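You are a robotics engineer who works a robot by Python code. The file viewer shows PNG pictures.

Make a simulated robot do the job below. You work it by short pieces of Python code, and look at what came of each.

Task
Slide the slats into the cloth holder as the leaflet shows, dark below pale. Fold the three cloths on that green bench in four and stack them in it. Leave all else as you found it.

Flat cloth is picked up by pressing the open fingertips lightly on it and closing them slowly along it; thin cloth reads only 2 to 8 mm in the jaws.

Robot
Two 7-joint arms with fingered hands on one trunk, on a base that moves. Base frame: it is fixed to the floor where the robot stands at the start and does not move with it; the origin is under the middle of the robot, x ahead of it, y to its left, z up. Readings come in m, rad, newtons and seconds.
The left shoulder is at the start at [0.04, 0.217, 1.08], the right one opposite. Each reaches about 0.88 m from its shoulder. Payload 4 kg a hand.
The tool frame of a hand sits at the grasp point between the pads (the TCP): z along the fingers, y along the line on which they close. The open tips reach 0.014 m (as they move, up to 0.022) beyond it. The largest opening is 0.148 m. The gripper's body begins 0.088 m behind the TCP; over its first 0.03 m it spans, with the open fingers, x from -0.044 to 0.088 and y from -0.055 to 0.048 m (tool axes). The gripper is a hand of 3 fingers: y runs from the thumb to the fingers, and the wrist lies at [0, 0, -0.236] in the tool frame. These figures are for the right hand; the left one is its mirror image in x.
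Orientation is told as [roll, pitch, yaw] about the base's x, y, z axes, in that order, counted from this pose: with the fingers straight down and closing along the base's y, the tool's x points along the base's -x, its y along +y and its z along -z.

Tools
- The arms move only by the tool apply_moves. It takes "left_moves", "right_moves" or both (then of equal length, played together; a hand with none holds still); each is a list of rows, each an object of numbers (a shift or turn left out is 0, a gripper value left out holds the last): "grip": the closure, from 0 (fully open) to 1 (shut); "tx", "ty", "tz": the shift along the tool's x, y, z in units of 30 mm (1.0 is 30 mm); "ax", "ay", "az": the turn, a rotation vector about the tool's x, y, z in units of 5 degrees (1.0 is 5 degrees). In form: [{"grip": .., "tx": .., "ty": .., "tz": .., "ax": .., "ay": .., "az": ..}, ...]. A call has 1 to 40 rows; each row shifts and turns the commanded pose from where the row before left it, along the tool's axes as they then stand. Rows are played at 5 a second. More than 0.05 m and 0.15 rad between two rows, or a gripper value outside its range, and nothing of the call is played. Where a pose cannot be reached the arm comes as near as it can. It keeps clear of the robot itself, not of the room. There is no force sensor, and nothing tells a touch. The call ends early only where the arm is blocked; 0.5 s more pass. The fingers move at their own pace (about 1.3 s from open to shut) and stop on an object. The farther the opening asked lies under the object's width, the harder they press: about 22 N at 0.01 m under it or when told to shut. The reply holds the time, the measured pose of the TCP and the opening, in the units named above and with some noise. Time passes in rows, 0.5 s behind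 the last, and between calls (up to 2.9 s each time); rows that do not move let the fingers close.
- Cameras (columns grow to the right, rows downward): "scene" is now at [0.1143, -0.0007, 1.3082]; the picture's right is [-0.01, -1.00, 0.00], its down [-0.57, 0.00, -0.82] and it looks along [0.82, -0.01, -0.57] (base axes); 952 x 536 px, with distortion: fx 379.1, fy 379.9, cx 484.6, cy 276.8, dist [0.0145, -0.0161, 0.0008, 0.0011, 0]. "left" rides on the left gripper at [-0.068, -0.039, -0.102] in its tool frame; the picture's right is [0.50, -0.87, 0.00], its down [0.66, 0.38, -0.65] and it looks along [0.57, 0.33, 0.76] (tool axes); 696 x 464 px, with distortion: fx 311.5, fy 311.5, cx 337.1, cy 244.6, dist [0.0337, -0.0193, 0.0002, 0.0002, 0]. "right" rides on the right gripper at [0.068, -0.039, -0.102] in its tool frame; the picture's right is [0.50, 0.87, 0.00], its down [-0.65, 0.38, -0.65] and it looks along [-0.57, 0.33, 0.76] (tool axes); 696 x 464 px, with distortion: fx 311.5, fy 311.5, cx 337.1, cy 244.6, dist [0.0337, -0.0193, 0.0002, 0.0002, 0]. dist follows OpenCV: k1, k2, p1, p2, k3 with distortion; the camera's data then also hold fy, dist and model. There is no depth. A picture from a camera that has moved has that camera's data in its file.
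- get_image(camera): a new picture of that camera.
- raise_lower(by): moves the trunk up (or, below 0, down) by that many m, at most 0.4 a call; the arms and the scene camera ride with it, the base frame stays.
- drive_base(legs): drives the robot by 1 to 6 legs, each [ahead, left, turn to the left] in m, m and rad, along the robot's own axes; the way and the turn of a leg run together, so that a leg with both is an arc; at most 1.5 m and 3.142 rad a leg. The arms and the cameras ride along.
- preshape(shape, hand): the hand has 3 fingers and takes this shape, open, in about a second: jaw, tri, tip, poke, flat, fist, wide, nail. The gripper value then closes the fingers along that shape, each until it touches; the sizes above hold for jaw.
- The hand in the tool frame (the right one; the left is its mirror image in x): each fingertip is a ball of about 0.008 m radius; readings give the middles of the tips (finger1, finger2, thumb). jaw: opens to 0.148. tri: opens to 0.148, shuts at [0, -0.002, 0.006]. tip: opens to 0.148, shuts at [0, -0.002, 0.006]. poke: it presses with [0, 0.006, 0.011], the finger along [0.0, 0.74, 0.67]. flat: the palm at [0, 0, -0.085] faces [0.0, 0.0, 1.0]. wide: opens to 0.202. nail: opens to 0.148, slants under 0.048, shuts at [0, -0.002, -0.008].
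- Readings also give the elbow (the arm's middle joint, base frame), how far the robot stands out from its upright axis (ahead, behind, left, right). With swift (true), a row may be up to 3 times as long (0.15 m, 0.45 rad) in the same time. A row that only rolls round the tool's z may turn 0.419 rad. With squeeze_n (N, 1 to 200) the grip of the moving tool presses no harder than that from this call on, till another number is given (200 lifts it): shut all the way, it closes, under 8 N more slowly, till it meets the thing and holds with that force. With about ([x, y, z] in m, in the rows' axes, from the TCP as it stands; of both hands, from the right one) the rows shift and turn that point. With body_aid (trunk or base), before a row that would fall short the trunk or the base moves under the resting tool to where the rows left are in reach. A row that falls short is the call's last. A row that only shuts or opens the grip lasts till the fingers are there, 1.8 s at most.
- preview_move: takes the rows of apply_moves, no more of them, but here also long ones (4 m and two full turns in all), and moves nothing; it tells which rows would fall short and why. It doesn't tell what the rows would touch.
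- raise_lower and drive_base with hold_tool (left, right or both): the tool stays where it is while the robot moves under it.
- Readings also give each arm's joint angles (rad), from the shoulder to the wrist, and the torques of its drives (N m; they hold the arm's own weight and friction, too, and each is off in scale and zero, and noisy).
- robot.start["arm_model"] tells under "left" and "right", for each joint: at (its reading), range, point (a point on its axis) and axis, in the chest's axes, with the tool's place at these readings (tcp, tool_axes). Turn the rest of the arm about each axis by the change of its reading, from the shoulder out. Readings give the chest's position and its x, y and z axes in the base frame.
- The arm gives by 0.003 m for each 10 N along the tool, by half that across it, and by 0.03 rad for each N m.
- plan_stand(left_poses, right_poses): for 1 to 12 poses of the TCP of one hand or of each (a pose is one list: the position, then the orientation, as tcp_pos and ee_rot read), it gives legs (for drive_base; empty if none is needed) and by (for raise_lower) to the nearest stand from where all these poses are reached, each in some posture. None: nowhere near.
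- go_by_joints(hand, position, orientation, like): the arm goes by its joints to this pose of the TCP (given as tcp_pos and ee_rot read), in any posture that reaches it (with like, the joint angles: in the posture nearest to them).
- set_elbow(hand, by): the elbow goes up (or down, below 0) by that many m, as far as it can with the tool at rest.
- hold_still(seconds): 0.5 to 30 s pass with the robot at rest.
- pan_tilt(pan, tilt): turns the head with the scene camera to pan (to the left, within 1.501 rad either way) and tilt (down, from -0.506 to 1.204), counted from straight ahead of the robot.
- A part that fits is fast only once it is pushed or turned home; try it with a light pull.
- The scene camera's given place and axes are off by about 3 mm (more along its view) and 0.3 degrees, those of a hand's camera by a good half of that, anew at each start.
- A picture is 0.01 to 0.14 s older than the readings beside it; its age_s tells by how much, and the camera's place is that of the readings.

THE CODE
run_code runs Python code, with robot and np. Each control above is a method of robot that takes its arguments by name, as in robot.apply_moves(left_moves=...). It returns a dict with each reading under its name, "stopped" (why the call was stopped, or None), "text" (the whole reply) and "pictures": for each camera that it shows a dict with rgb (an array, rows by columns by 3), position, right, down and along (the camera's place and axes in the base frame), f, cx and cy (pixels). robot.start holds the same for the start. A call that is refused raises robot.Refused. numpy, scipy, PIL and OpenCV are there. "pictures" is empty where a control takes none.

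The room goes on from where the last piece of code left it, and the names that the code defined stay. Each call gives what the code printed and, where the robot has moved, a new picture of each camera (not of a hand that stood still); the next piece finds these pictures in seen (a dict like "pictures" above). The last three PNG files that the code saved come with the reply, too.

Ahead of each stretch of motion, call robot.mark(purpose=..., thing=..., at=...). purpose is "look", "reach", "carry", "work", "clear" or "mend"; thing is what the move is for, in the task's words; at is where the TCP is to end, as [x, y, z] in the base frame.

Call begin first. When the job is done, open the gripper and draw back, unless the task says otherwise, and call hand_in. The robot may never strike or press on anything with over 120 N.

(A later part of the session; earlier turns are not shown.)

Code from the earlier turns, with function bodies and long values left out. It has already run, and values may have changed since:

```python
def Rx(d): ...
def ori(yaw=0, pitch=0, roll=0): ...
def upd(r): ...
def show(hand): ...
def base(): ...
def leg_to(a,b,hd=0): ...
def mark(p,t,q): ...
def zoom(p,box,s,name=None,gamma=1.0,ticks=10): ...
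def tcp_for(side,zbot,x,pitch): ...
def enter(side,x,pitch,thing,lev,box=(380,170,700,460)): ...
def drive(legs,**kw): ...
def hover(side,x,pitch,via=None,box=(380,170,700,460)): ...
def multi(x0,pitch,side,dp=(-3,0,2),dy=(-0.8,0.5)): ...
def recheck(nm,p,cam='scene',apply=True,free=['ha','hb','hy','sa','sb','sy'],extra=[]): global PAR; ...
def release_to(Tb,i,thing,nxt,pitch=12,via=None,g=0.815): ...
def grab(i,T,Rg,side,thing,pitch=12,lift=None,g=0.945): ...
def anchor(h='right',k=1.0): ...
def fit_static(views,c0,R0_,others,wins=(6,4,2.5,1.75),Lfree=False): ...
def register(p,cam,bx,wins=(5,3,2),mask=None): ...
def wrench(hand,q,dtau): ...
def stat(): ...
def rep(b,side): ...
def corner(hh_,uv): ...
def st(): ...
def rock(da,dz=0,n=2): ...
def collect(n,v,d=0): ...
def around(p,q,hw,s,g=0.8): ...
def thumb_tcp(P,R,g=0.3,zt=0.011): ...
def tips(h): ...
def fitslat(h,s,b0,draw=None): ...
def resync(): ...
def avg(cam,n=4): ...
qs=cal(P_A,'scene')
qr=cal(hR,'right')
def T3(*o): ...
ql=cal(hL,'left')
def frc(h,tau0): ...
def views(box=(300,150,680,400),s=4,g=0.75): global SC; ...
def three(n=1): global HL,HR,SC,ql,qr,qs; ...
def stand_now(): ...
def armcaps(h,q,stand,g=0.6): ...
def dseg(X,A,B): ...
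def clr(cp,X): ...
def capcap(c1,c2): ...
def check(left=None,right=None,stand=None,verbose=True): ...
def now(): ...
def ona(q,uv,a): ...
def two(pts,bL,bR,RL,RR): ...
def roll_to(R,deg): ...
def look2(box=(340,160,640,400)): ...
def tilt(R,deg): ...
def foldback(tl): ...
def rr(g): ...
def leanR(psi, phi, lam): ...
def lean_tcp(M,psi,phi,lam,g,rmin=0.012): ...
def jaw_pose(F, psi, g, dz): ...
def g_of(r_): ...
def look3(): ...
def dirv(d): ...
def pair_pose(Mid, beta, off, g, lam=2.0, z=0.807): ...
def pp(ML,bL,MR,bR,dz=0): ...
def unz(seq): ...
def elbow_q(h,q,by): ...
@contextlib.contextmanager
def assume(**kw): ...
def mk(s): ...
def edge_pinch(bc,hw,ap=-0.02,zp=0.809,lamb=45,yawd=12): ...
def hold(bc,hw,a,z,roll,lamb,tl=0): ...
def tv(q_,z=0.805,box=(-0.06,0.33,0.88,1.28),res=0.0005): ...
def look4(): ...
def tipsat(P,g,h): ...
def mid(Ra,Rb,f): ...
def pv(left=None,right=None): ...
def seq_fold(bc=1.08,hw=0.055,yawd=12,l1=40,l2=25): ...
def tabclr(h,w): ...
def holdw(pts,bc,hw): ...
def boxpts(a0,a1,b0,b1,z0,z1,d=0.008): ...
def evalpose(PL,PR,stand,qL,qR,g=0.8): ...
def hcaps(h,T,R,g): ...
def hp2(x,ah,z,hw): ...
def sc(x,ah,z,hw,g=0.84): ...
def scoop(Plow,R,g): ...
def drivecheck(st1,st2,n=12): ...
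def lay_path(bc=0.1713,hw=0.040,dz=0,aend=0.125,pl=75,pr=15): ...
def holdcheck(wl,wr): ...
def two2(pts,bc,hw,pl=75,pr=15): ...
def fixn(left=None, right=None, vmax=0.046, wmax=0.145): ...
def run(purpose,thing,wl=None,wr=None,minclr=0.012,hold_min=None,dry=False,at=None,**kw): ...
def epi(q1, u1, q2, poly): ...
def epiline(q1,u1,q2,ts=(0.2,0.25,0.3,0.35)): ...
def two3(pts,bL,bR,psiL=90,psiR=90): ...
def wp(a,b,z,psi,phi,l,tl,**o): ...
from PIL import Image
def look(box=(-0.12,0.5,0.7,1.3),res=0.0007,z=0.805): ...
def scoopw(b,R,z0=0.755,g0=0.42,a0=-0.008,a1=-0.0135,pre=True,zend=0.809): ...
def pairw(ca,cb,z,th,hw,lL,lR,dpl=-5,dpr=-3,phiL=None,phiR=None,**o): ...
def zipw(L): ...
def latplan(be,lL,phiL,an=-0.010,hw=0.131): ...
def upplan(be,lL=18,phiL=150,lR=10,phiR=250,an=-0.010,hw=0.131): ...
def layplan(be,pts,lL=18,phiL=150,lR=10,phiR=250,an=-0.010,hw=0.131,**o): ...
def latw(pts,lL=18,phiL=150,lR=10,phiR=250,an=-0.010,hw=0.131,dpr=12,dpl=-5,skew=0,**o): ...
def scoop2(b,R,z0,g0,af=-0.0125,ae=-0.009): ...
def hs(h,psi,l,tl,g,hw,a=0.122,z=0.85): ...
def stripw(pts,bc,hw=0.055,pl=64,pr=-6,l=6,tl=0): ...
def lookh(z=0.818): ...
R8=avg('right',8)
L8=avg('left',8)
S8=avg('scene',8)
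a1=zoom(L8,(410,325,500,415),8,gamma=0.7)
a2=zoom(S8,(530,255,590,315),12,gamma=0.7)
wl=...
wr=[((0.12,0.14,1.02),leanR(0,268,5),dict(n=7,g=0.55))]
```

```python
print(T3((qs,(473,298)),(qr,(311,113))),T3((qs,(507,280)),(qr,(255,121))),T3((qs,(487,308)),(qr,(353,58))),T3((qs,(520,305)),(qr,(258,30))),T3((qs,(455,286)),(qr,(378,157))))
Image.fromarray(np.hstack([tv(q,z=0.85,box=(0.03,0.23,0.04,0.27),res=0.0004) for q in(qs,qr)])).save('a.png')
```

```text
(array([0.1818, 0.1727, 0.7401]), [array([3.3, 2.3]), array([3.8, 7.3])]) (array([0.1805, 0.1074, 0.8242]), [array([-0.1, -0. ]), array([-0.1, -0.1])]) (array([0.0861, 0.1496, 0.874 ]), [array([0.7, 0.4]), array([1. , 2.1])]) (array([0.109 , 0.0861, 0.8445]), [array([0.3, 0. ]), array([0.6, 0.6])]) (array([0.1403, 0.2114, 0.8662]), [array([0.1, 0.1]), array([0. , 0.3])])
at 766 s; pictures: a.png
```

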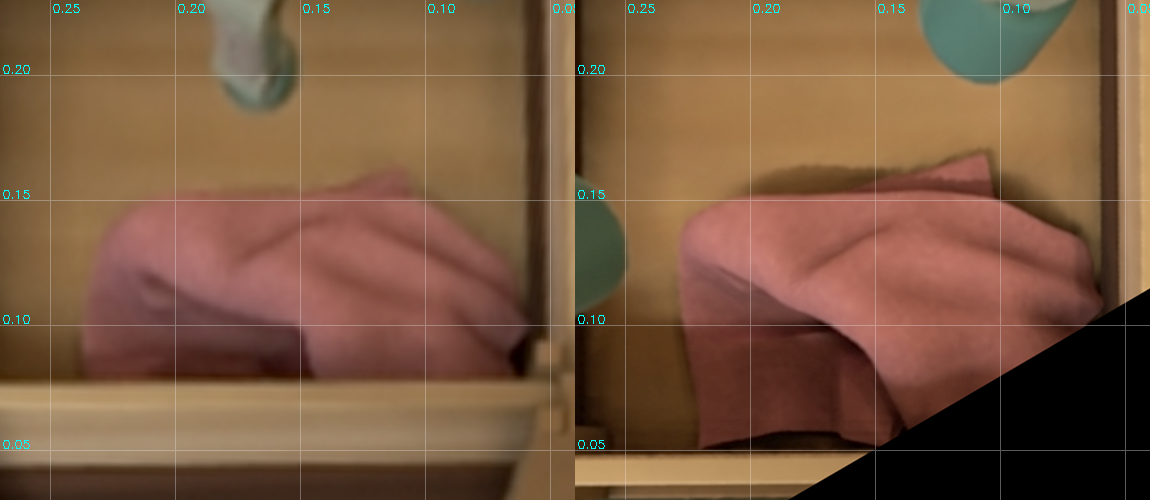

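```python
R_=ori(30,0)
wr=[((0.133,0.18,0.92),R_,dict(n=4,g=0.5)),((0.133,0.182,0.858),R_,dict(n=3)),((0.131,0.182,0.856),R_,dict(n=5,g=1.0)),(None,None,dict(n=1)),((0.135,0.175,0.95),R_,dict(n=3)),((0.08,0.14,1.12),leanR(30,268,10),dict(n=5)),((0.03,0.11,1.22),leanR(30,268,20),dict(n=4))]
fixn(None,wr);print(holdcheck([(None,None,dict(n=1))],wr)[1])
print(run('mend','pink cloth',None,wr))
upd(robot.hold_still(seconds=1.0));three(2)
```

```text
[0.081 0.058 0.038 0.027 0.022 0.016 0.01  0.012 0.013 0.015 0.016 0.017 0.017 0.026 0.05  0.075 0.087 0.109 0.137 0.167 0.199 0.223 0.247 0.271 0.295]
25 rows; min {'L-tote': (0.677, 0), 'L-leaf': (0.155, 0), 'R-leaf': (0.11, 3), 'R-tote': (1.037, 6), 'L-R': (0.08, 5), 'ikL': (0.0, 0), 'ikR': (-0.0, 16), 'jmL': (0.059, 0), 'jmR': (0.365, 24)} q [ 2.03  1.19 -2.05  2.45 -1.58  0.85  0.87] [ 2.21  0.57 -1.86  2.07  2.5  -1.25 -0.41]
right [0.03   0.1109 1.2213] [ 17.14 -10.2   28.53] gap 0.0005 q [ 2.23  0.56 -1.86  2.07  2.52 -1.24 -0.42]
   err mm [0.  0.9 1.3] deg [-0.13  0.21  0.11]
True
at 777 s; pictures: scene, right
```

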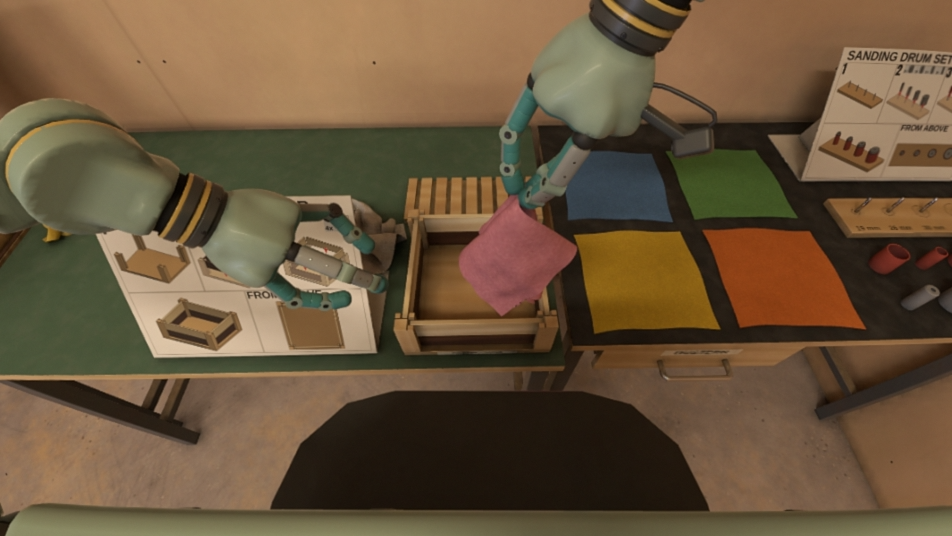

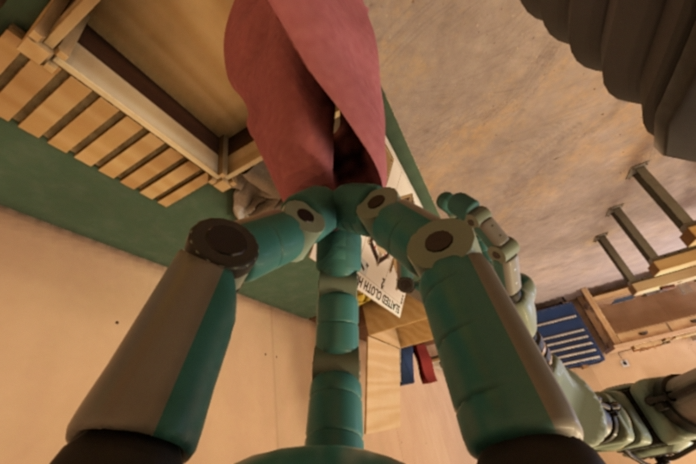

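```python
three(4)
zoom(SC,(440,180,600,330),6,'a.png',gamma=0.7)
zoom(HL,(300,100,696,464),2.6,'b.png',gamma=0.7,ticks=20)
```

```text
at 777 s; pictures: a.png, b.png
```

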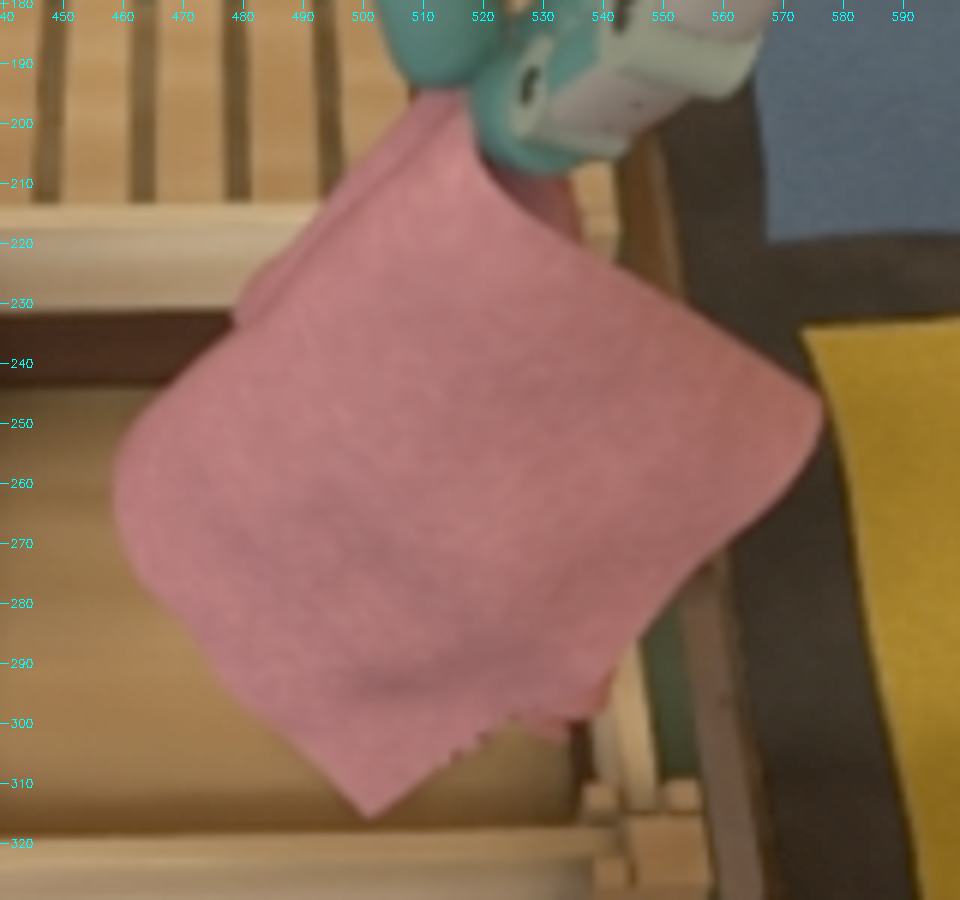

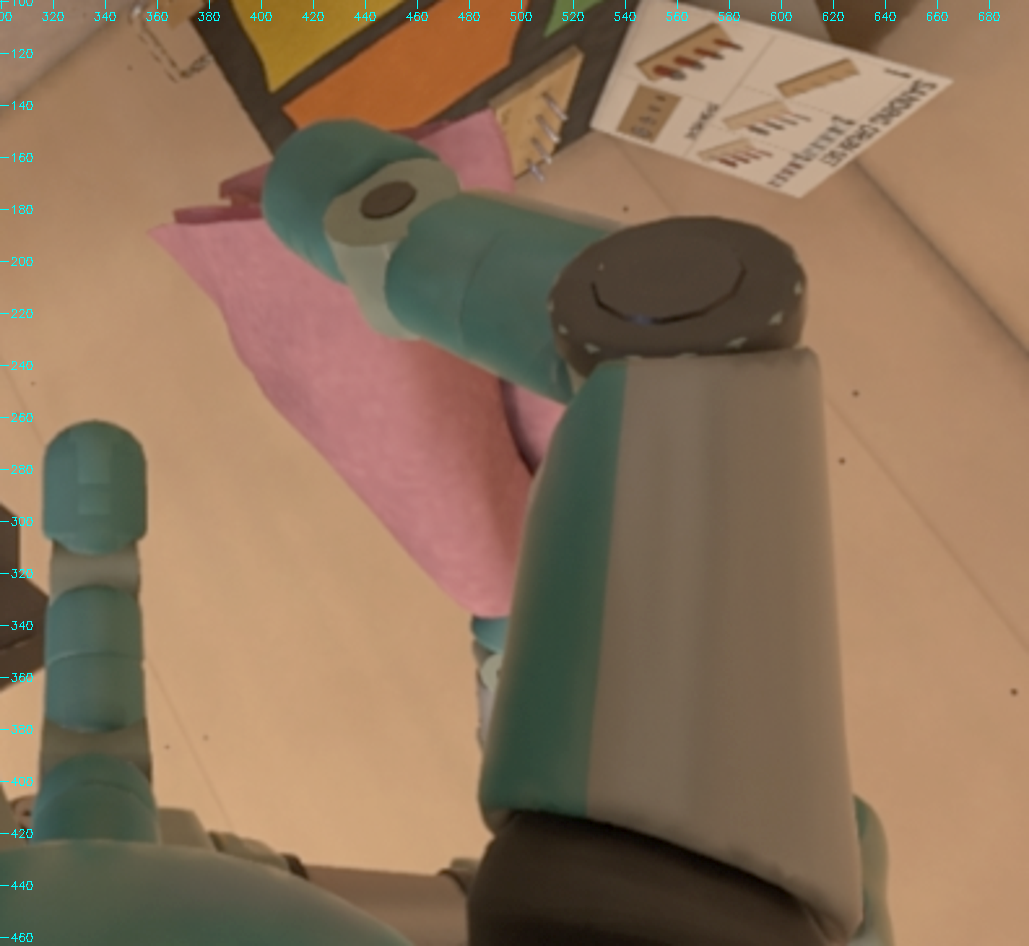

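```python
S8=avg('scene',8);L8=avg('left',8)
a1=zoom(S8,(485,285,545,325),12,gamma=0.7);a2=zoom(L8,(345,160,417,208),10,gamma=0.6)
Image.fromarray(np.hstack([a1,a2])).save('a.png')
print('c1',T3((qs,(501,316)),(ql,(357,188))))
for u in [(533,303),(538,298),(576,248),(459,260),(478,232)]:
    print(u);epiline(qs,u,ql,ts=(0.42,0.46,0.50,0.54,0.58,0.62))
```

```text
c1 (array([-0.0162,  0.1344,  1.0361]), [array([ 0.1, -0.2]), array([-0.3,  0. ])])
(533, 303)
   (533, 303) 0.42 [-0.046  0.104  1.121] [381.5 278.5]
   (533, 303) 0.46 [-0.026  0.098  1.087] [382.7 240.8]
   (533, 303) 0.5 [-0.007  0.093  1.053] [383.8 205. ]
   (533, 303) 0.54 [0.013 0.088 1.018] [384.9 170.9]
   (533, 303) 0.58 [0.033 0.082 0.984] [386.  138.3]
   (533, 303) 0.62 [0.052 0.077 0.949] [387.1 107.1]
(538, 298)
   (538, 298) 0.42 [-0.042  0.098  1.125] [388.  279.3]
   (538, 298) 0.46 [-0.022  0.092  1.091] [389.6 242. ]
   (538, 298) 0.5 [-0.002  0.086  1.057] [391.1 206.6]
   (538, 298) 0.54 [0.018 0.081 1.023] [392.6 172.9]
   (538, 298) 0.58 [0.038 0.075 0.988] [394.1 140.8]
   (538, 298) 0.62 [0.059 0.069 0.954] [395.5 110.1]
(576, 248)
   (576, 248) 0.42 [-0.002  0.058  1.161] [445.3 291. ]
   (576, 248) 0.46 [0.022 0.048 1.131] [450.4 256. ]
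   (576, 248) 0.5 [0.046 0.038 1.1  ] [455.3 223. ]
   (576, 248) 0.54 [0.07  0.029 1.07 ] [459.9 191.8]
   (576, 248) 0.58 [0.093 0.019 1.039] [464.4 162.2]
   (576, 248) 0.62 [0.117 0.01  1.008] [468.7 134.1]
(459, 260)
   (459, 260) 0.42 [-0.004  0.184  1.145] [416.5 280.1]
   (459, 260) 0.46 [0.02  0.187 1.113] [421.5 225.7]
   (459, 260) 0.5 [0.043 0.189 1.081] [426.7 171. ]
   (459, 260) 0.54 [0.067 0.191 1.049] [432.1 116. ]
   (459, 260) 0.58 [0.091 0.194 1.017] [437.6  60.3]
   (459, 260) 0.62 [0.114 0.196 0.985] [443.    4.4]
(478, 232)
   (478, 232) 0.42 [0.02  0.163 1.164] [462.3 285.6]
   (478, 232) 0.46 [0.046 0.163 1.133] [471.5 233.4]
   (478, 232) 0.5 [0.072 0.163 1.103] [480.8 181.3]
   (478, 232) 0.54 [0.098 0.164 1.072] [490.3 129.1]
   (478, 232) 0.58 [0.124 0.164 1.042] [499.8  76.8]
   (478, 232) 0.62 [0.15  0.164 1.012] [509.2  24.6]
at 777 s; pictures: a.png
```

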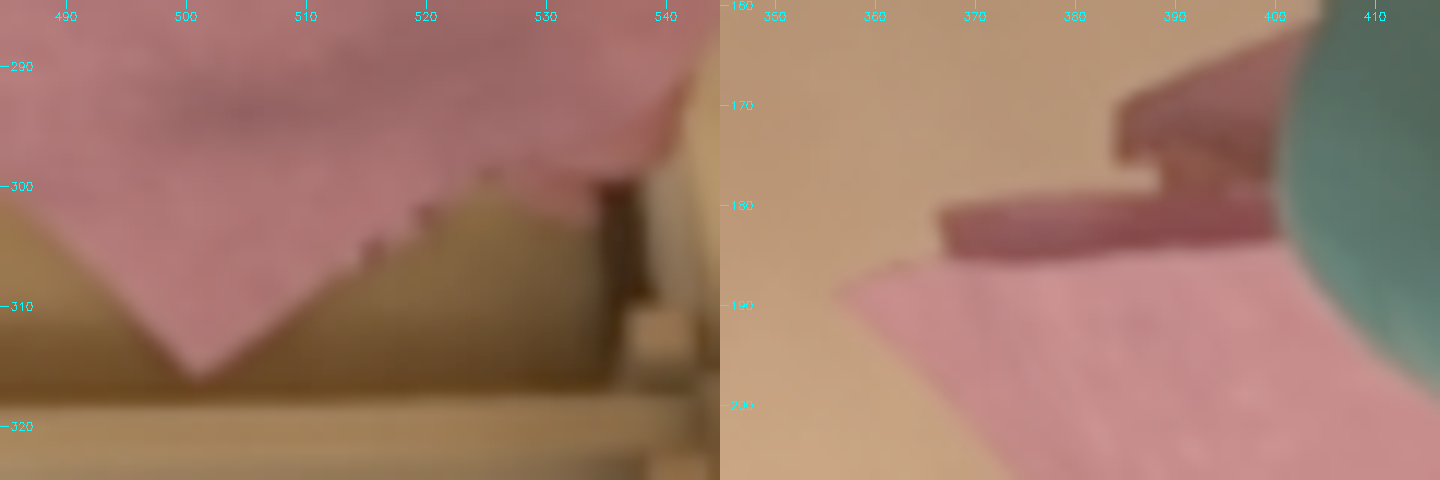

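```python
wr=[((0.11,0.05,1.275),leanR(-35,203,20),dict(n=10))]
wl=[((0.04,0.26,1.12),leanR(80,103,65),dict(n=5)),((0.085,0.185,1.105),leanR(76,106,85),dict(n=5,g=0.6))]
wr=[((0.07,0.08,1.25),leanR(-2,236,20),dict(n=5)),((0.11,0.05,1.275),leanR(-35,203,20),dict(n=5))]
print(run('mend','pink cloth',wl,wr))
upd(robot.hold_still(seconds=1.5));three(4)
zoom(SC,(440,100,620,300),4.5,'a.png',gamma=0.7,ticks=20)
```

```text
10 rows; min {'L-tote': (0.623, 8), 'L-leaf': (0.04, 9), 'R-leaf': (0.305, 0), 'R-tote': (1.187, 0), 'L-R': (0.161, 0), 'ikL': (-0.0, 4), 'ikR': (-0.0, 9), 'jmL': (0.103, 0), 'jmR': (0.321, 9)} q [ 0.89  0.96 -1.27  2.14 -0.92  0.18 -0.17] [ 2.58  0.45 -2.24  1.95  2.46 -1.14  0.48]
left [0.0832 0.1876 1.1039] [-79.74  59.71  25.03] gap 0.0582 q [ 0.9   0.98 -1.28  2.17 -0.94  0.16 -0.13]
   err mm [-1.8  2.6 -1.1] deg [0.12 0.15 0.15]
right [0.1117 0.0495 1.2744] [ 17.38 -10.51 -36.3 ] gap 0.0005 q [ 2.52  0.5  -2.13  1.96  2.42 -1.24  0.57]
   err mm [ 1.7 -0.5 -0.6] deg [ 0.14 -0.18  0.32]
True
at 784 s; pictures: scene, right, left, a.png
```

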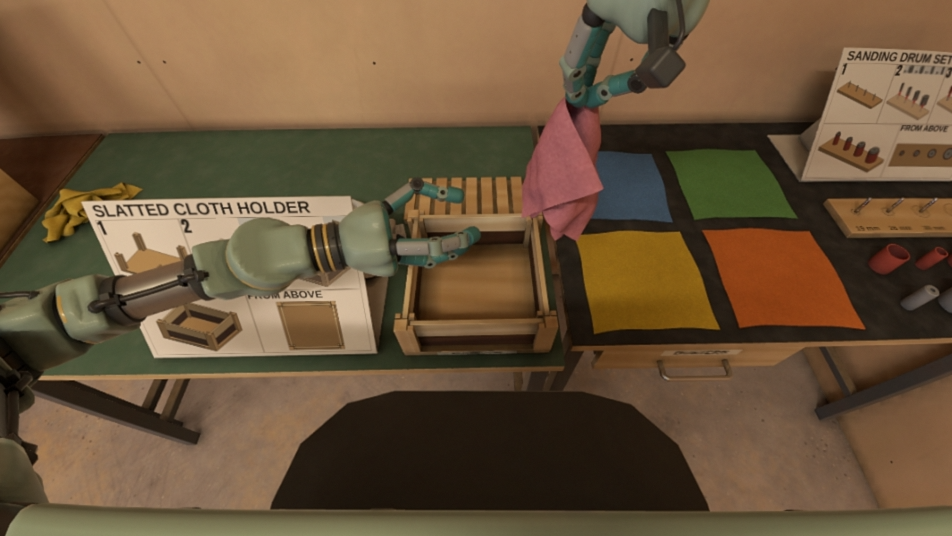

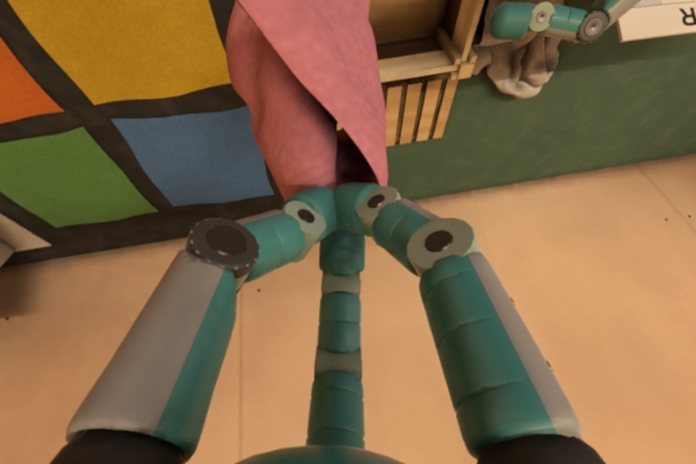

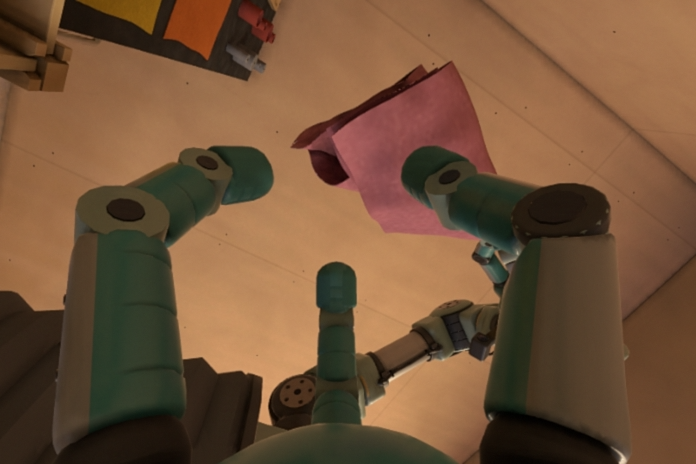

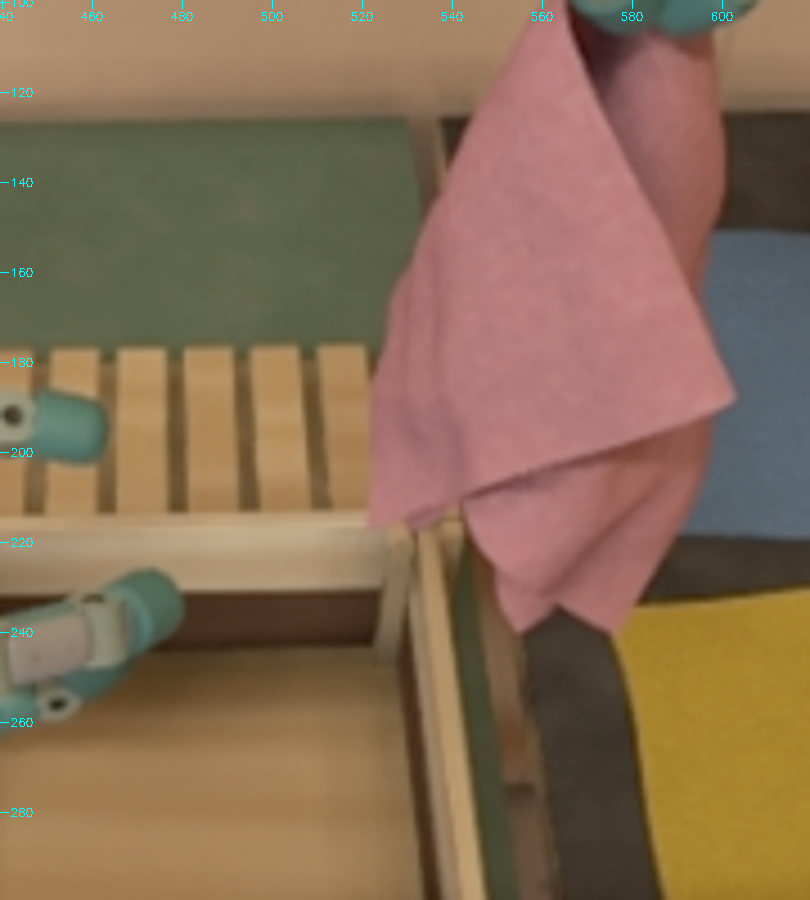

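```python
S8=avg('scene',8);L8=avg('left',8)
a1=zoom(S8,(510,190,590,250),10,gamma=0.7);a2=zoom(L8,(280,100,400,200),6,gamma=0.5)
Image.fromarray(np.hstack([a1,a2])).save('a.png')
zoom(L8,(280,50,520,250),4.5,'b.png',gamma=0.55,ticks=20)
print('c1',T3((qs,(521.5,216.5)),(ql,(333,138))))
for u in [(533,217),(555,240),(576,241),(603,188)]:
    print(u);epiline(qs,u,ql,ts=(0.50,0.54,0.58,0.62))
```

```text
c1 (array([0.1074, 0.1029, 1.0936]), [array([0. , 0.3]), array([ 0.5, -0.2])])
(533, 217)
   (533, 217) 0.5 [0.083 0.092 1.119] [346.9 187.2]
   (533, 217) 0.54 [0.11  0.086 1.09 ] [329.5 129. ]
   (533, 217) 0.58 [0.137 0.081 1.061] [309.9  63.4]
   (533, 217) 0.62 [0.164 0.076 1.032] [287.8 -10.9]
(555, 240)
   (555, 240) 0.5 [0.058 0.064 1.103] [310.  196.5]
   (555, 240) 0.54 [0.082 0.056 1.073] [290.4 147.2]
   (555, 240) 0.58 [0.107 0.049 1.042] [269.   93.5]
   (555, 240) 0.62 [0.132 0.041 1.012] [245.7  35.1]
(576, 241)
   (576, 241) 0.5 [0.053 0.038 1.107] [311.2 195.1]
   (576, 241) 0.54 [0.077 0.029 1.076] [293.8 150.8]
   (576, 241) 0.58 [0.102 0.019 1.046] [275.2 103.7]
   (576, 241) 0.62 [0.126 0.009 1.016] [255.5  53.7]
(603, 188)
   (603, 188) 0.5 [0.095 0.009 1.157] [378.3 174.7]
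   (603, 188) 0.54 [ 0.122 -0.003  1.131] [369.2 132.5]
   (603, 188) 0.58 [ 0.15  -0.015  1.104] [359.8  88.6]
   (603, 188) 0.62 [ 0.178 -0.027  1.078] [350.1  42.9]
at 784 s; pictures: a.png, b.png
```

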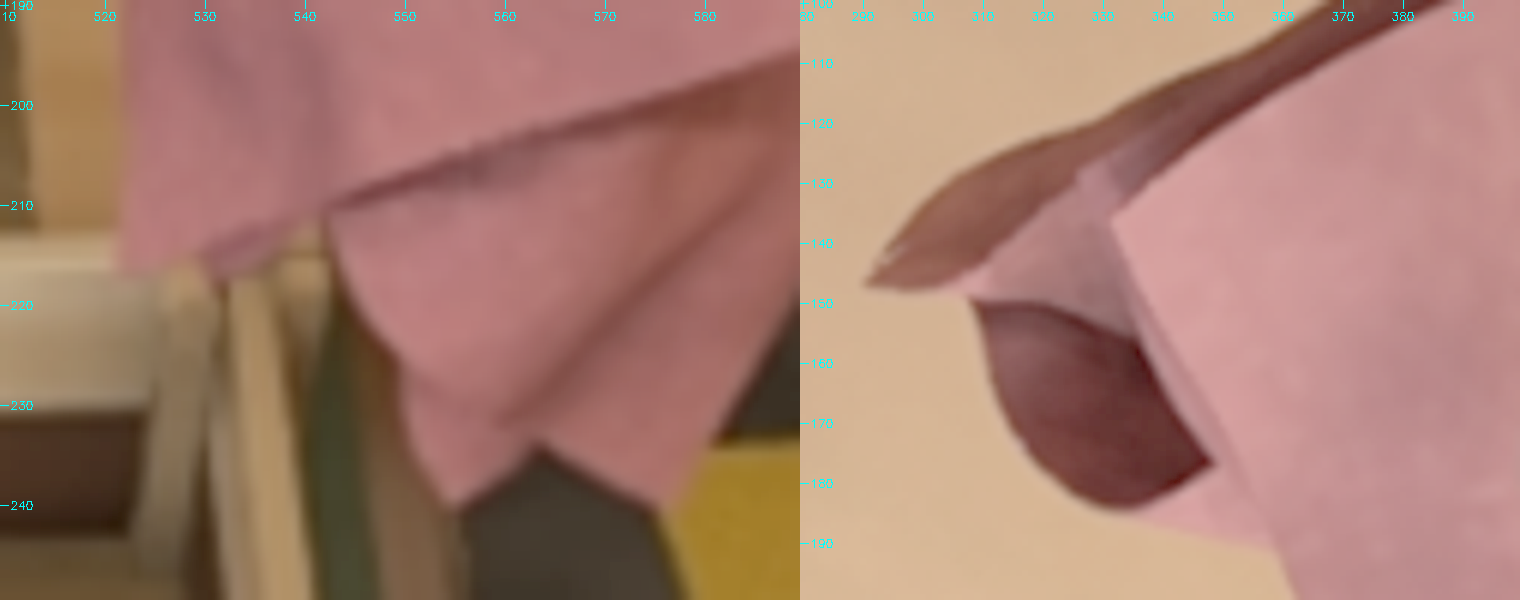

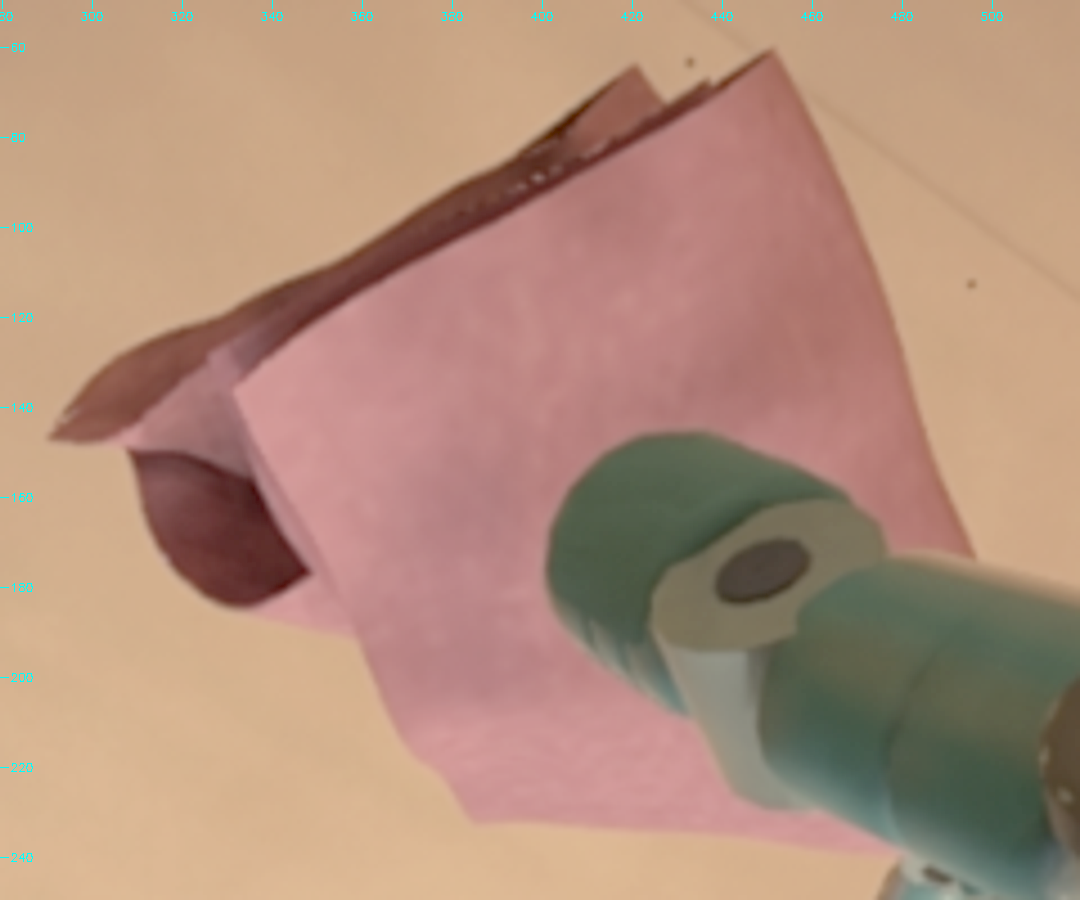

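```python
print('crease end',T3((qs,(603,188)),(ql,(385,232))))
for u in[(350,123),(380,104),(410,87),(451,61)]: print(u,epi(ql,u,qs,[(521.5,216.5),(521.5,190),(527,163),(538,145),(556,108)]))
for u in[(343,160),(357,187),(368,212)]: print(u,epi(ql,u,qs,[(521.5,216.5),(542,210),(565,202),(603,188)]))
for u in[(543,211),(549,224),(555,240)]: print(u,epi(qs,u,ql,[(291,146),(308,149),(314,170),(330,184),(348,177)]))
```

```text
crease end (array([0.054 , 0.0253, 1.1911]), [array([0.2, 2.6]), array([ 2.7, -0.6])])
(350, 123) (array([0.1198, 0.1025, 1.0981]), np.float64(0.2))
(380, 104) (array([0.1379, 0.1023, 1.1083]), np.float64(0.3))
(410, 87) (array([0.1553, 0.0981, 1.1197]), np.float64(0.2))
(451, 61) (array([0.1815, 0.0881, 1.1356]), np.float64(0.1))
(343, 160) (array([0.0984, 0.0995, 1.1061]), np.float64(0.1))
(357, 187) (array([0.0858, 0.0861, 1.1267]), np.float64(0.1))
(368, 212) (array([0.0722, 0.0782, 1.1464]), np.float64(0.1))
(543, 211) (array([0.3295, 0.0226, 0.8706]), np.float64(1.3))
(549, 224) (array([0.3218, 0.0054, 0.8364]), np.float64(0.1))
(555, 240) (array([0.0828, 0.0562, 1.0722]), np.float64(1.0))
at 784 s; pictures: none, as the robot has not moved
```

```python
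wl=[((0.05,0.26,1.12),leanR(70,100,65),dict(n=4)),((0.03,0.31,1.10),leanR(64,96,45),dict(n=5,g=0.5))]
wr=[((0.07,0.08,1.23),leanR(-5,236,18),dict(n=4)),((0.035,0.11,1.17),leanR(30,268,15),dict(n=5))]
if run('mend','pink cloth',wl,wr):
    s=stand_now();print(drivecheck(s,(-0.40,0.25,s[2],0)),drivecheck((-0.40,0.25,s[2],0),(-0.40,1.03,s[2],0)))
    mark('mend','pink cloth',(-0.02,1.0,1.17))
    c=base();l1=leg_to(-0.40,c[1]+0.10,-0.8);l2=leg_to(-0.405,1.05,-0.4);l2=[l2[0]-l1[0],l2[1]-l1[1],l2[2]]
    drive([l1,l2]);three(2);print(stand_now());show('left');show('right')
```

```text
9 rows; min {'L-tote': (0.621, 0), 'L-leaf': (0.042, 0), 'R-leaf': (0.272, 8), 'R-tote': (1.16, 8), 'L-R': (0.159, 2), 'ikL': (-0.0, 3), 'ikR': (-0.0, 0), 'jmL': (0.255, 8), 'jmR': (0.423, 8)} q [ 1.68  1.2  -1.78  2.26 -1.43  0.89  0.18] [ 2.1   0.52 -1.85  2.09  2.36 -1.29 -0.3 ]
left [0.0312 0.3114 1.0985] [-28.27  36.78  54.33] gap 0.0732 q [ 1.67  1.23 -1.75  2.28 -1.44  0.9   0.19]
   err mm [ 1.2  1.4 -1.5] deg [-0.11 -0.27  0.01]
right [0.0369 0.1103 1.1705] [13.   -7.77 29.21] gap 0.0005 q [ 2.09  0.52 -1.82  2.09  2.37 -1.31 -0.28]
   err mm [1.9 0.3 0.5] deg [0.12 0.19 0.12]
[0.104 0.601 0.15 ] [0.148 0.173 0.199]
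base [-0.4041  1.0599  0.0017] 0.1
(np.float64(-0.3986404325366516), np.float64(1.0659707559282103), np.float64(1.2832), np.float64(0.10000277019481574))
left [-0.0242  1.2204  1.0983] [-28.15  36.7   55.38] gap 0.0732 q [ 1.67  1.22 -1.75  2.28 -1.45  0.9   0.2 ]
right [-0.0124  1.0217  1.1701] [12.9  -7.76 30.4 ] gap 0.0005 q [ 2.09  0.53 -1.82  2.09  2.36 -1.31 -0.29]
at 798 s; pictures: scene, right, left
```

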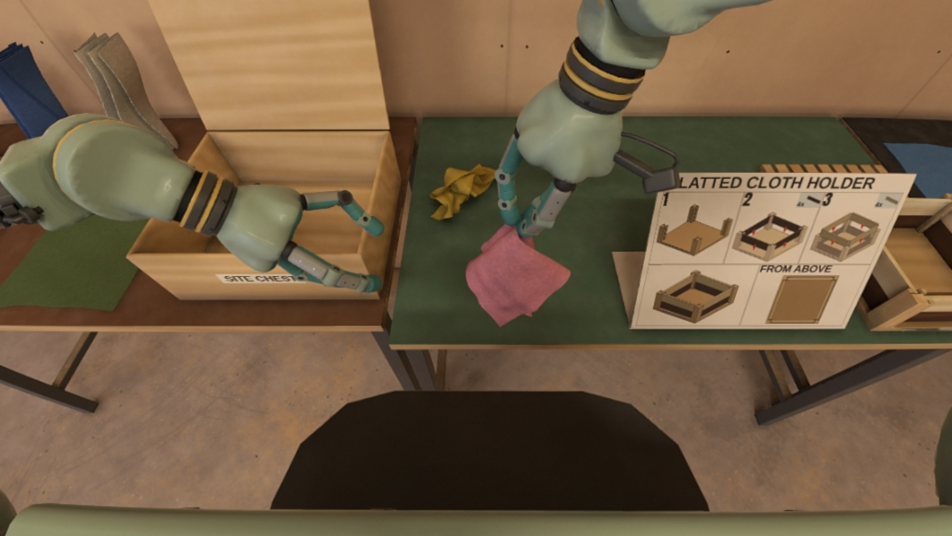

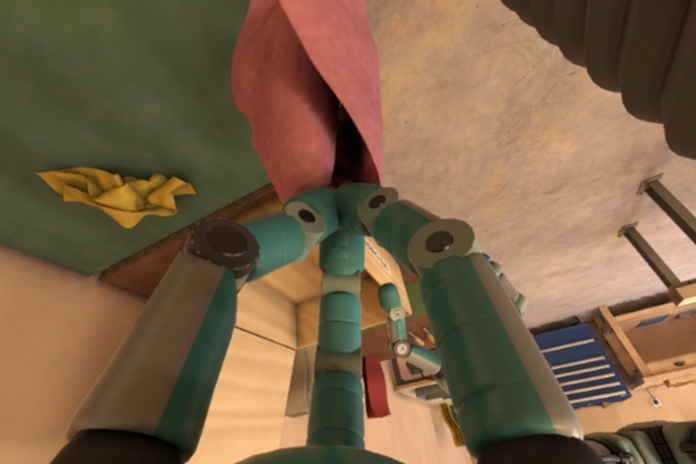

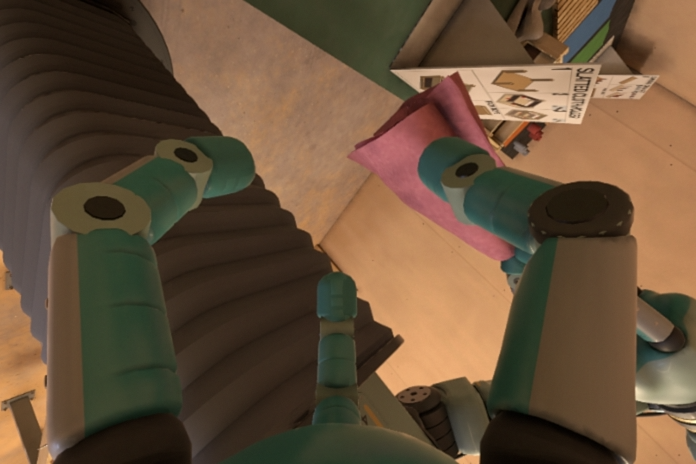

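```python
Rl=leanR(64,94,50)
wr=[((-0.06,1.01,1.03),leanR(30,268,10),dict(n=4)),((-0.06,1.01,0.935),leanR(30,268,8),dict(n=3)),((0.04,1.01,0.895),tilt(leanR(30,268,6),-10),dict(n=4)),((0.135,1.01,0.845),tilt(leanR(30,268,5),-25),dict(n=4))]
wl=[((-0.06,1.21,1.0),leanR(64,95,47),dict(n=4)),((-0.07,1.19,0.92),Rl,dict(n=3)),((-0.07,1.16,0.86),Rl,dict(n=4)),(scoop((-0.068,1.12,0.775),Rl,0.5),Rl,dict(n=4,g=0.5))]
print(run('mend','pink cloth',wl,wr))
look(box=(-0.1,0.3,0.85,1.2),res=0.0005)
```

```text
15 rows; min {'L-tote': (0.081, 9), 'L-leaf': (0.291, 14), 'R-leaf': (0.106, 13), 'R-tote': (0.22, 13), 'L-R': (0.104, 7), 'ikL': (-0.0, 6), 'ikR': (-0.006, 14), 'jmL': (0.214, 2), 'jmR': (0.191, 14)} q [ 0.9   0.75 -1.82  1.9  -2.1   0.32  0.6 ] [ 1.25 -0.11 -1.97  0.26  2.67 -1.86 -1.15]
right hand would fall short: row 15 (row 15: the arm is stretched; short by 0.005 m and 0.017 rad; the last pose is in reach with the trunk moved by -0.05 m; with body_aid the robot looks for a place from which the rows are in rea
NOT RUN
False
at 800 s; pictures: scene, b.png
```

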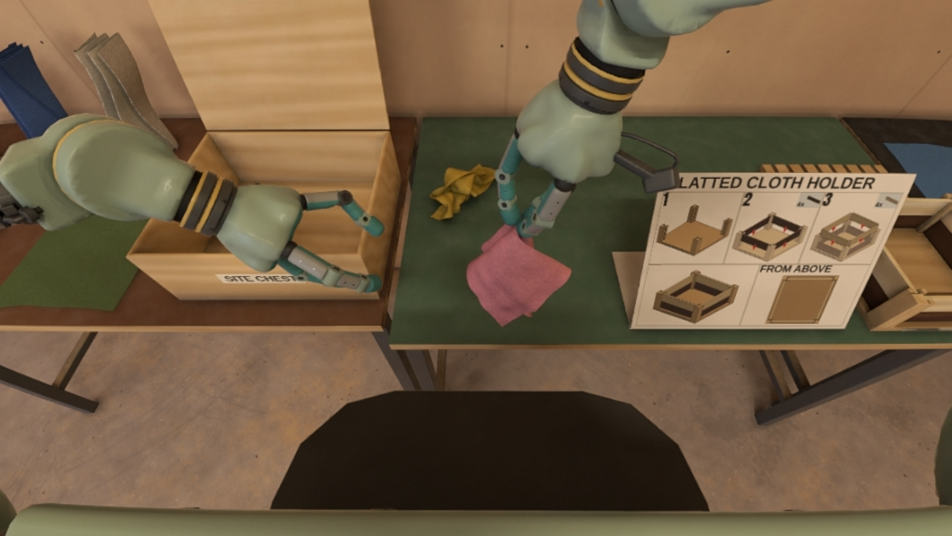

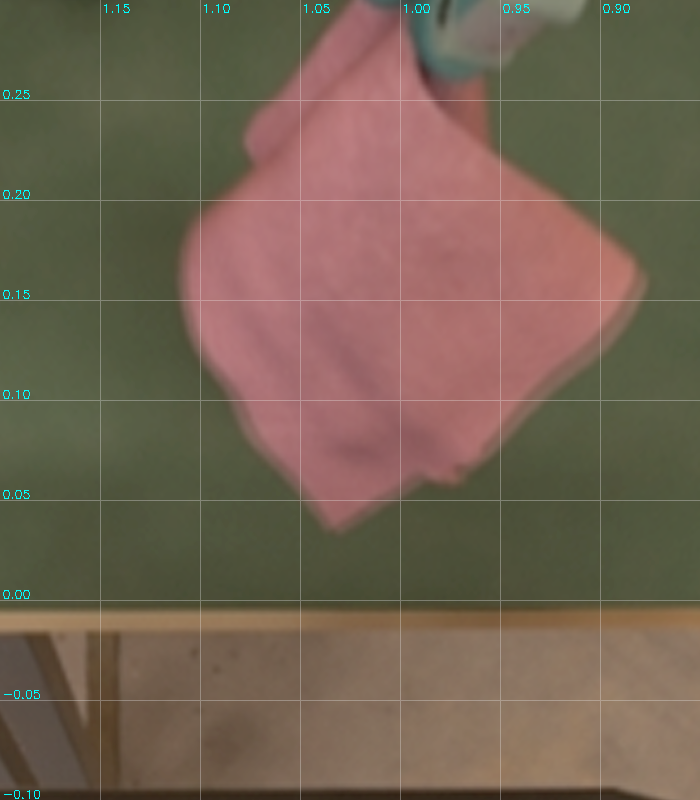

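```python
wr=[((-0.06,1.01,1.03),leanR(30,268,10),dict(n=4)),((-0.06,1.01,0.935),leanR(30,268,8),dict(n=3)),((0.04,1.005,0.895),tilt(leanR(30,268,8),-8),dict(n=4)),((0.132,1.0,0.845),tilt(leanR(30,268,8),-18),dict(n=4))]
wl=[((-0.06,1.21,1.0),leanR(64,95,47),dict(n=4)),((-0.07,1.19,0.92),Rl,dict(n=3)),((-0.07,1.16,0.86),Rl,dict(n=4)),(scoop((-0.068,1.12,0.775),Rl,0.5),Rl,dict(n=4,g=0.5))]
print(run('mend','pink cloth',wl,wr))
look(box=(-0.1,0.3,0.85,1.2),res=0.0005)
```

```text
15 rows; min {'L-tote': (0.081, 9), 'L-leaf': (0.291, 14), 'R-leaf': (0.09, 14), 'R-tote': (0.229, 11), 'L-R': (0.106, 7), 'ikL': (-0.0, 6), 'ikR': (-0.0, 13), 'jmL': (0.214, 2), 'jmR': (0.206, 3)} q [ 0.9   0.75 -1.82  1.9  -2.1   0.32  0.6 ] [ 1.33  0.13 -1.96  0.79  2.45 -1.52 -1.06]
left [-0.065   1.098   0.8135] [-30.8   41.48  52.3 ] gap 0.0735 q [ 0.89  0.77 -1.8   1.92 -2.1   0.33  0.57]
   err mm [1.3 2.2 0.1] deg [ 0.06 -0.06  0.24]
right [0.1309 1.0001 0.8448] [15.65 11.09 30.16] gap 0.0005 q [ 1.33  0.15 -1.91  0.86  2.39 -1.52 -1.01]
   err mm [-1.1  0.1 -0.2] deg [ 0.02 -0.33 -0.13]
True
at 804 s; pictures: scene, right, left, b.png
```

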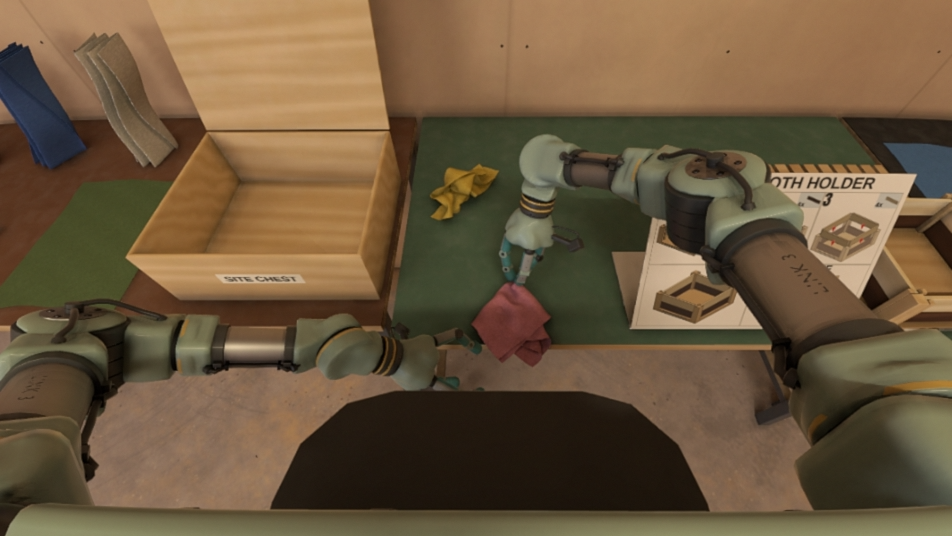

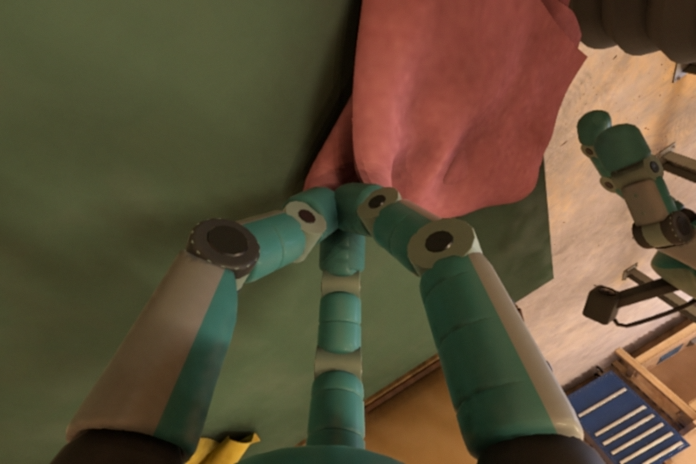

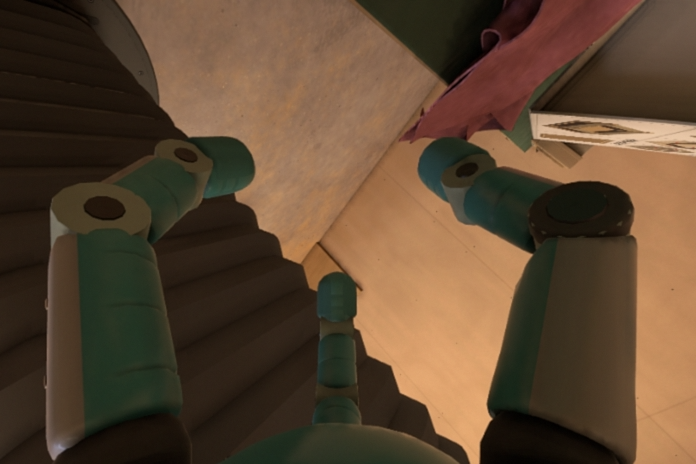

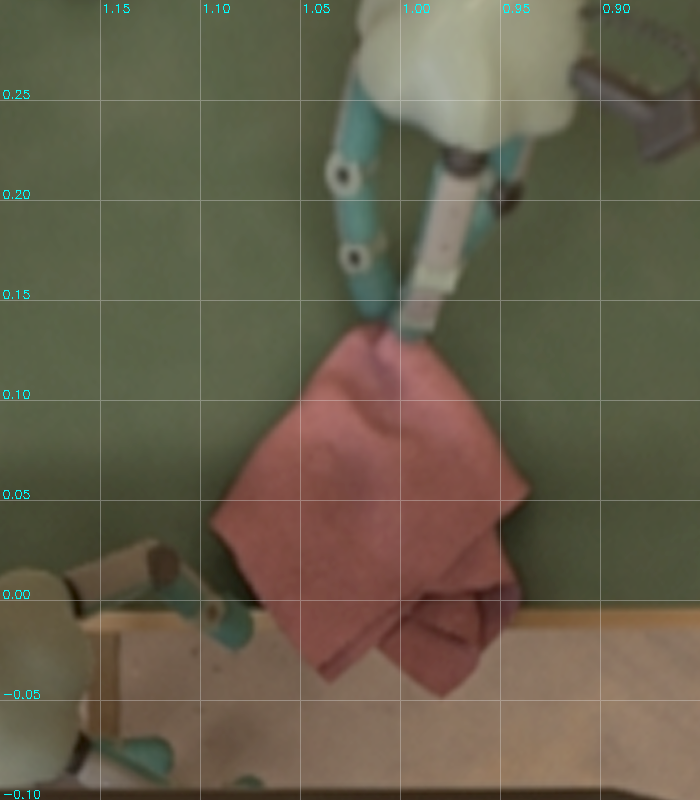

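```python
S8=avg('scene',8);L8=avg('left',8);R8=avg('right',8)
a1=zoom(S8,(480,320,555,370),10,gamma=0.6);a2=zoom(L8,(390,70,495,140+0),7.143,gamma=0.55)
a2=zoom(L8,(390,80,490,150),7.143,gamma=0.55)
Image.fromarray(np.hstack([a1,a2[:500]])).save('a.png')
zoom(R8,(520,0,620,100),7,'b.png',gamma=0.6)
for u in [(500,360),(503,362),(533,366)]:
    print(u);epiline(qs,u,ql,ts=(0.70,0.72,0.74,0.76));epiline(qs,u,qr,ts=(0.70,0.72,0.74,0.76))
```

```text
(500, 360)
   (500, 360) 0.7 [-0.047  1.04   0.832] [436.6 208.8]
   (500, 360) 0.72 [-0.04   1.039  0.813] [420.6 174.4]
   (500, 360) 0.74 [-0.033  1.038  0.795] [404.9 140.4]
   (500, 360) 0.76 [-0.025  1.037  0.776] [389.5 106.8]
   (500, 360) 0.7 [-0.047  1.04   0.832] [680.7  37. ]
   (500, 360) 0.72 [-0.04   1.039  0.813] [628.1  39.5]
   (500, 360) 0.74 [-0.033  1.038  0.795] [582.4  42.5]
   (500, 360) 0.76 [-0.025  1.037  0.776] [542.9  45.4]
(503, 362)
   (503, 362) 0.7 [-0.051  1.034  0.831] [433.4 210.8]
   (503, 362) 0.72 [-0.043  1.033  0.812] [417.9 177.8]
   (503, 362) 0.74 [-0.036  1.032  0.793] [402.8 145.2]
   (503, 362) 0.76 [-0.029  1.032  0.775] [387.9 113.1]
   (503, 362) 0.7 [-0.051  1.034  0.831] [686.4  20.9]
   (503, 362) 0.72 [-0.043  1.033  0.812] [633.1  23.9]
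   (503, 362) 0.74 [-0.036  1.032  0.793] [586.5  27.5]
   (503, 362) 0.76 [-0.029  1.032  0.775] [546.3  31.2]
(533, 366)
   (533, 366) 0.7 [-0.058  0.981  0.832] [447.6 211.6]
   (533, 366) 0.72 [-0.051  0.979  0.814] [435.8 185.9]
   (533, 366) 0.74 [-0.044  0.976  0.795] [424.3 160.8]
   (533, 366) 0.76 [-0.037  0.974  0.777] [413.1 136.3]
   (533, 366) 0.7 [-0.058  0.981  0.832] [ 705.9 -113.3]
   (533, 366) 0.72 [-0.051  0.979  0.814] [ 658.  -120.2]
   (533, 366) 0.74 [-0.044  0.976  0.795] [ 605.1 -114.8]
   (533, 366) 0.76 [-0.037  0.974  0.777] [ 556.3 -105.6]
at 804 s; pictures: a.png, b.png
```

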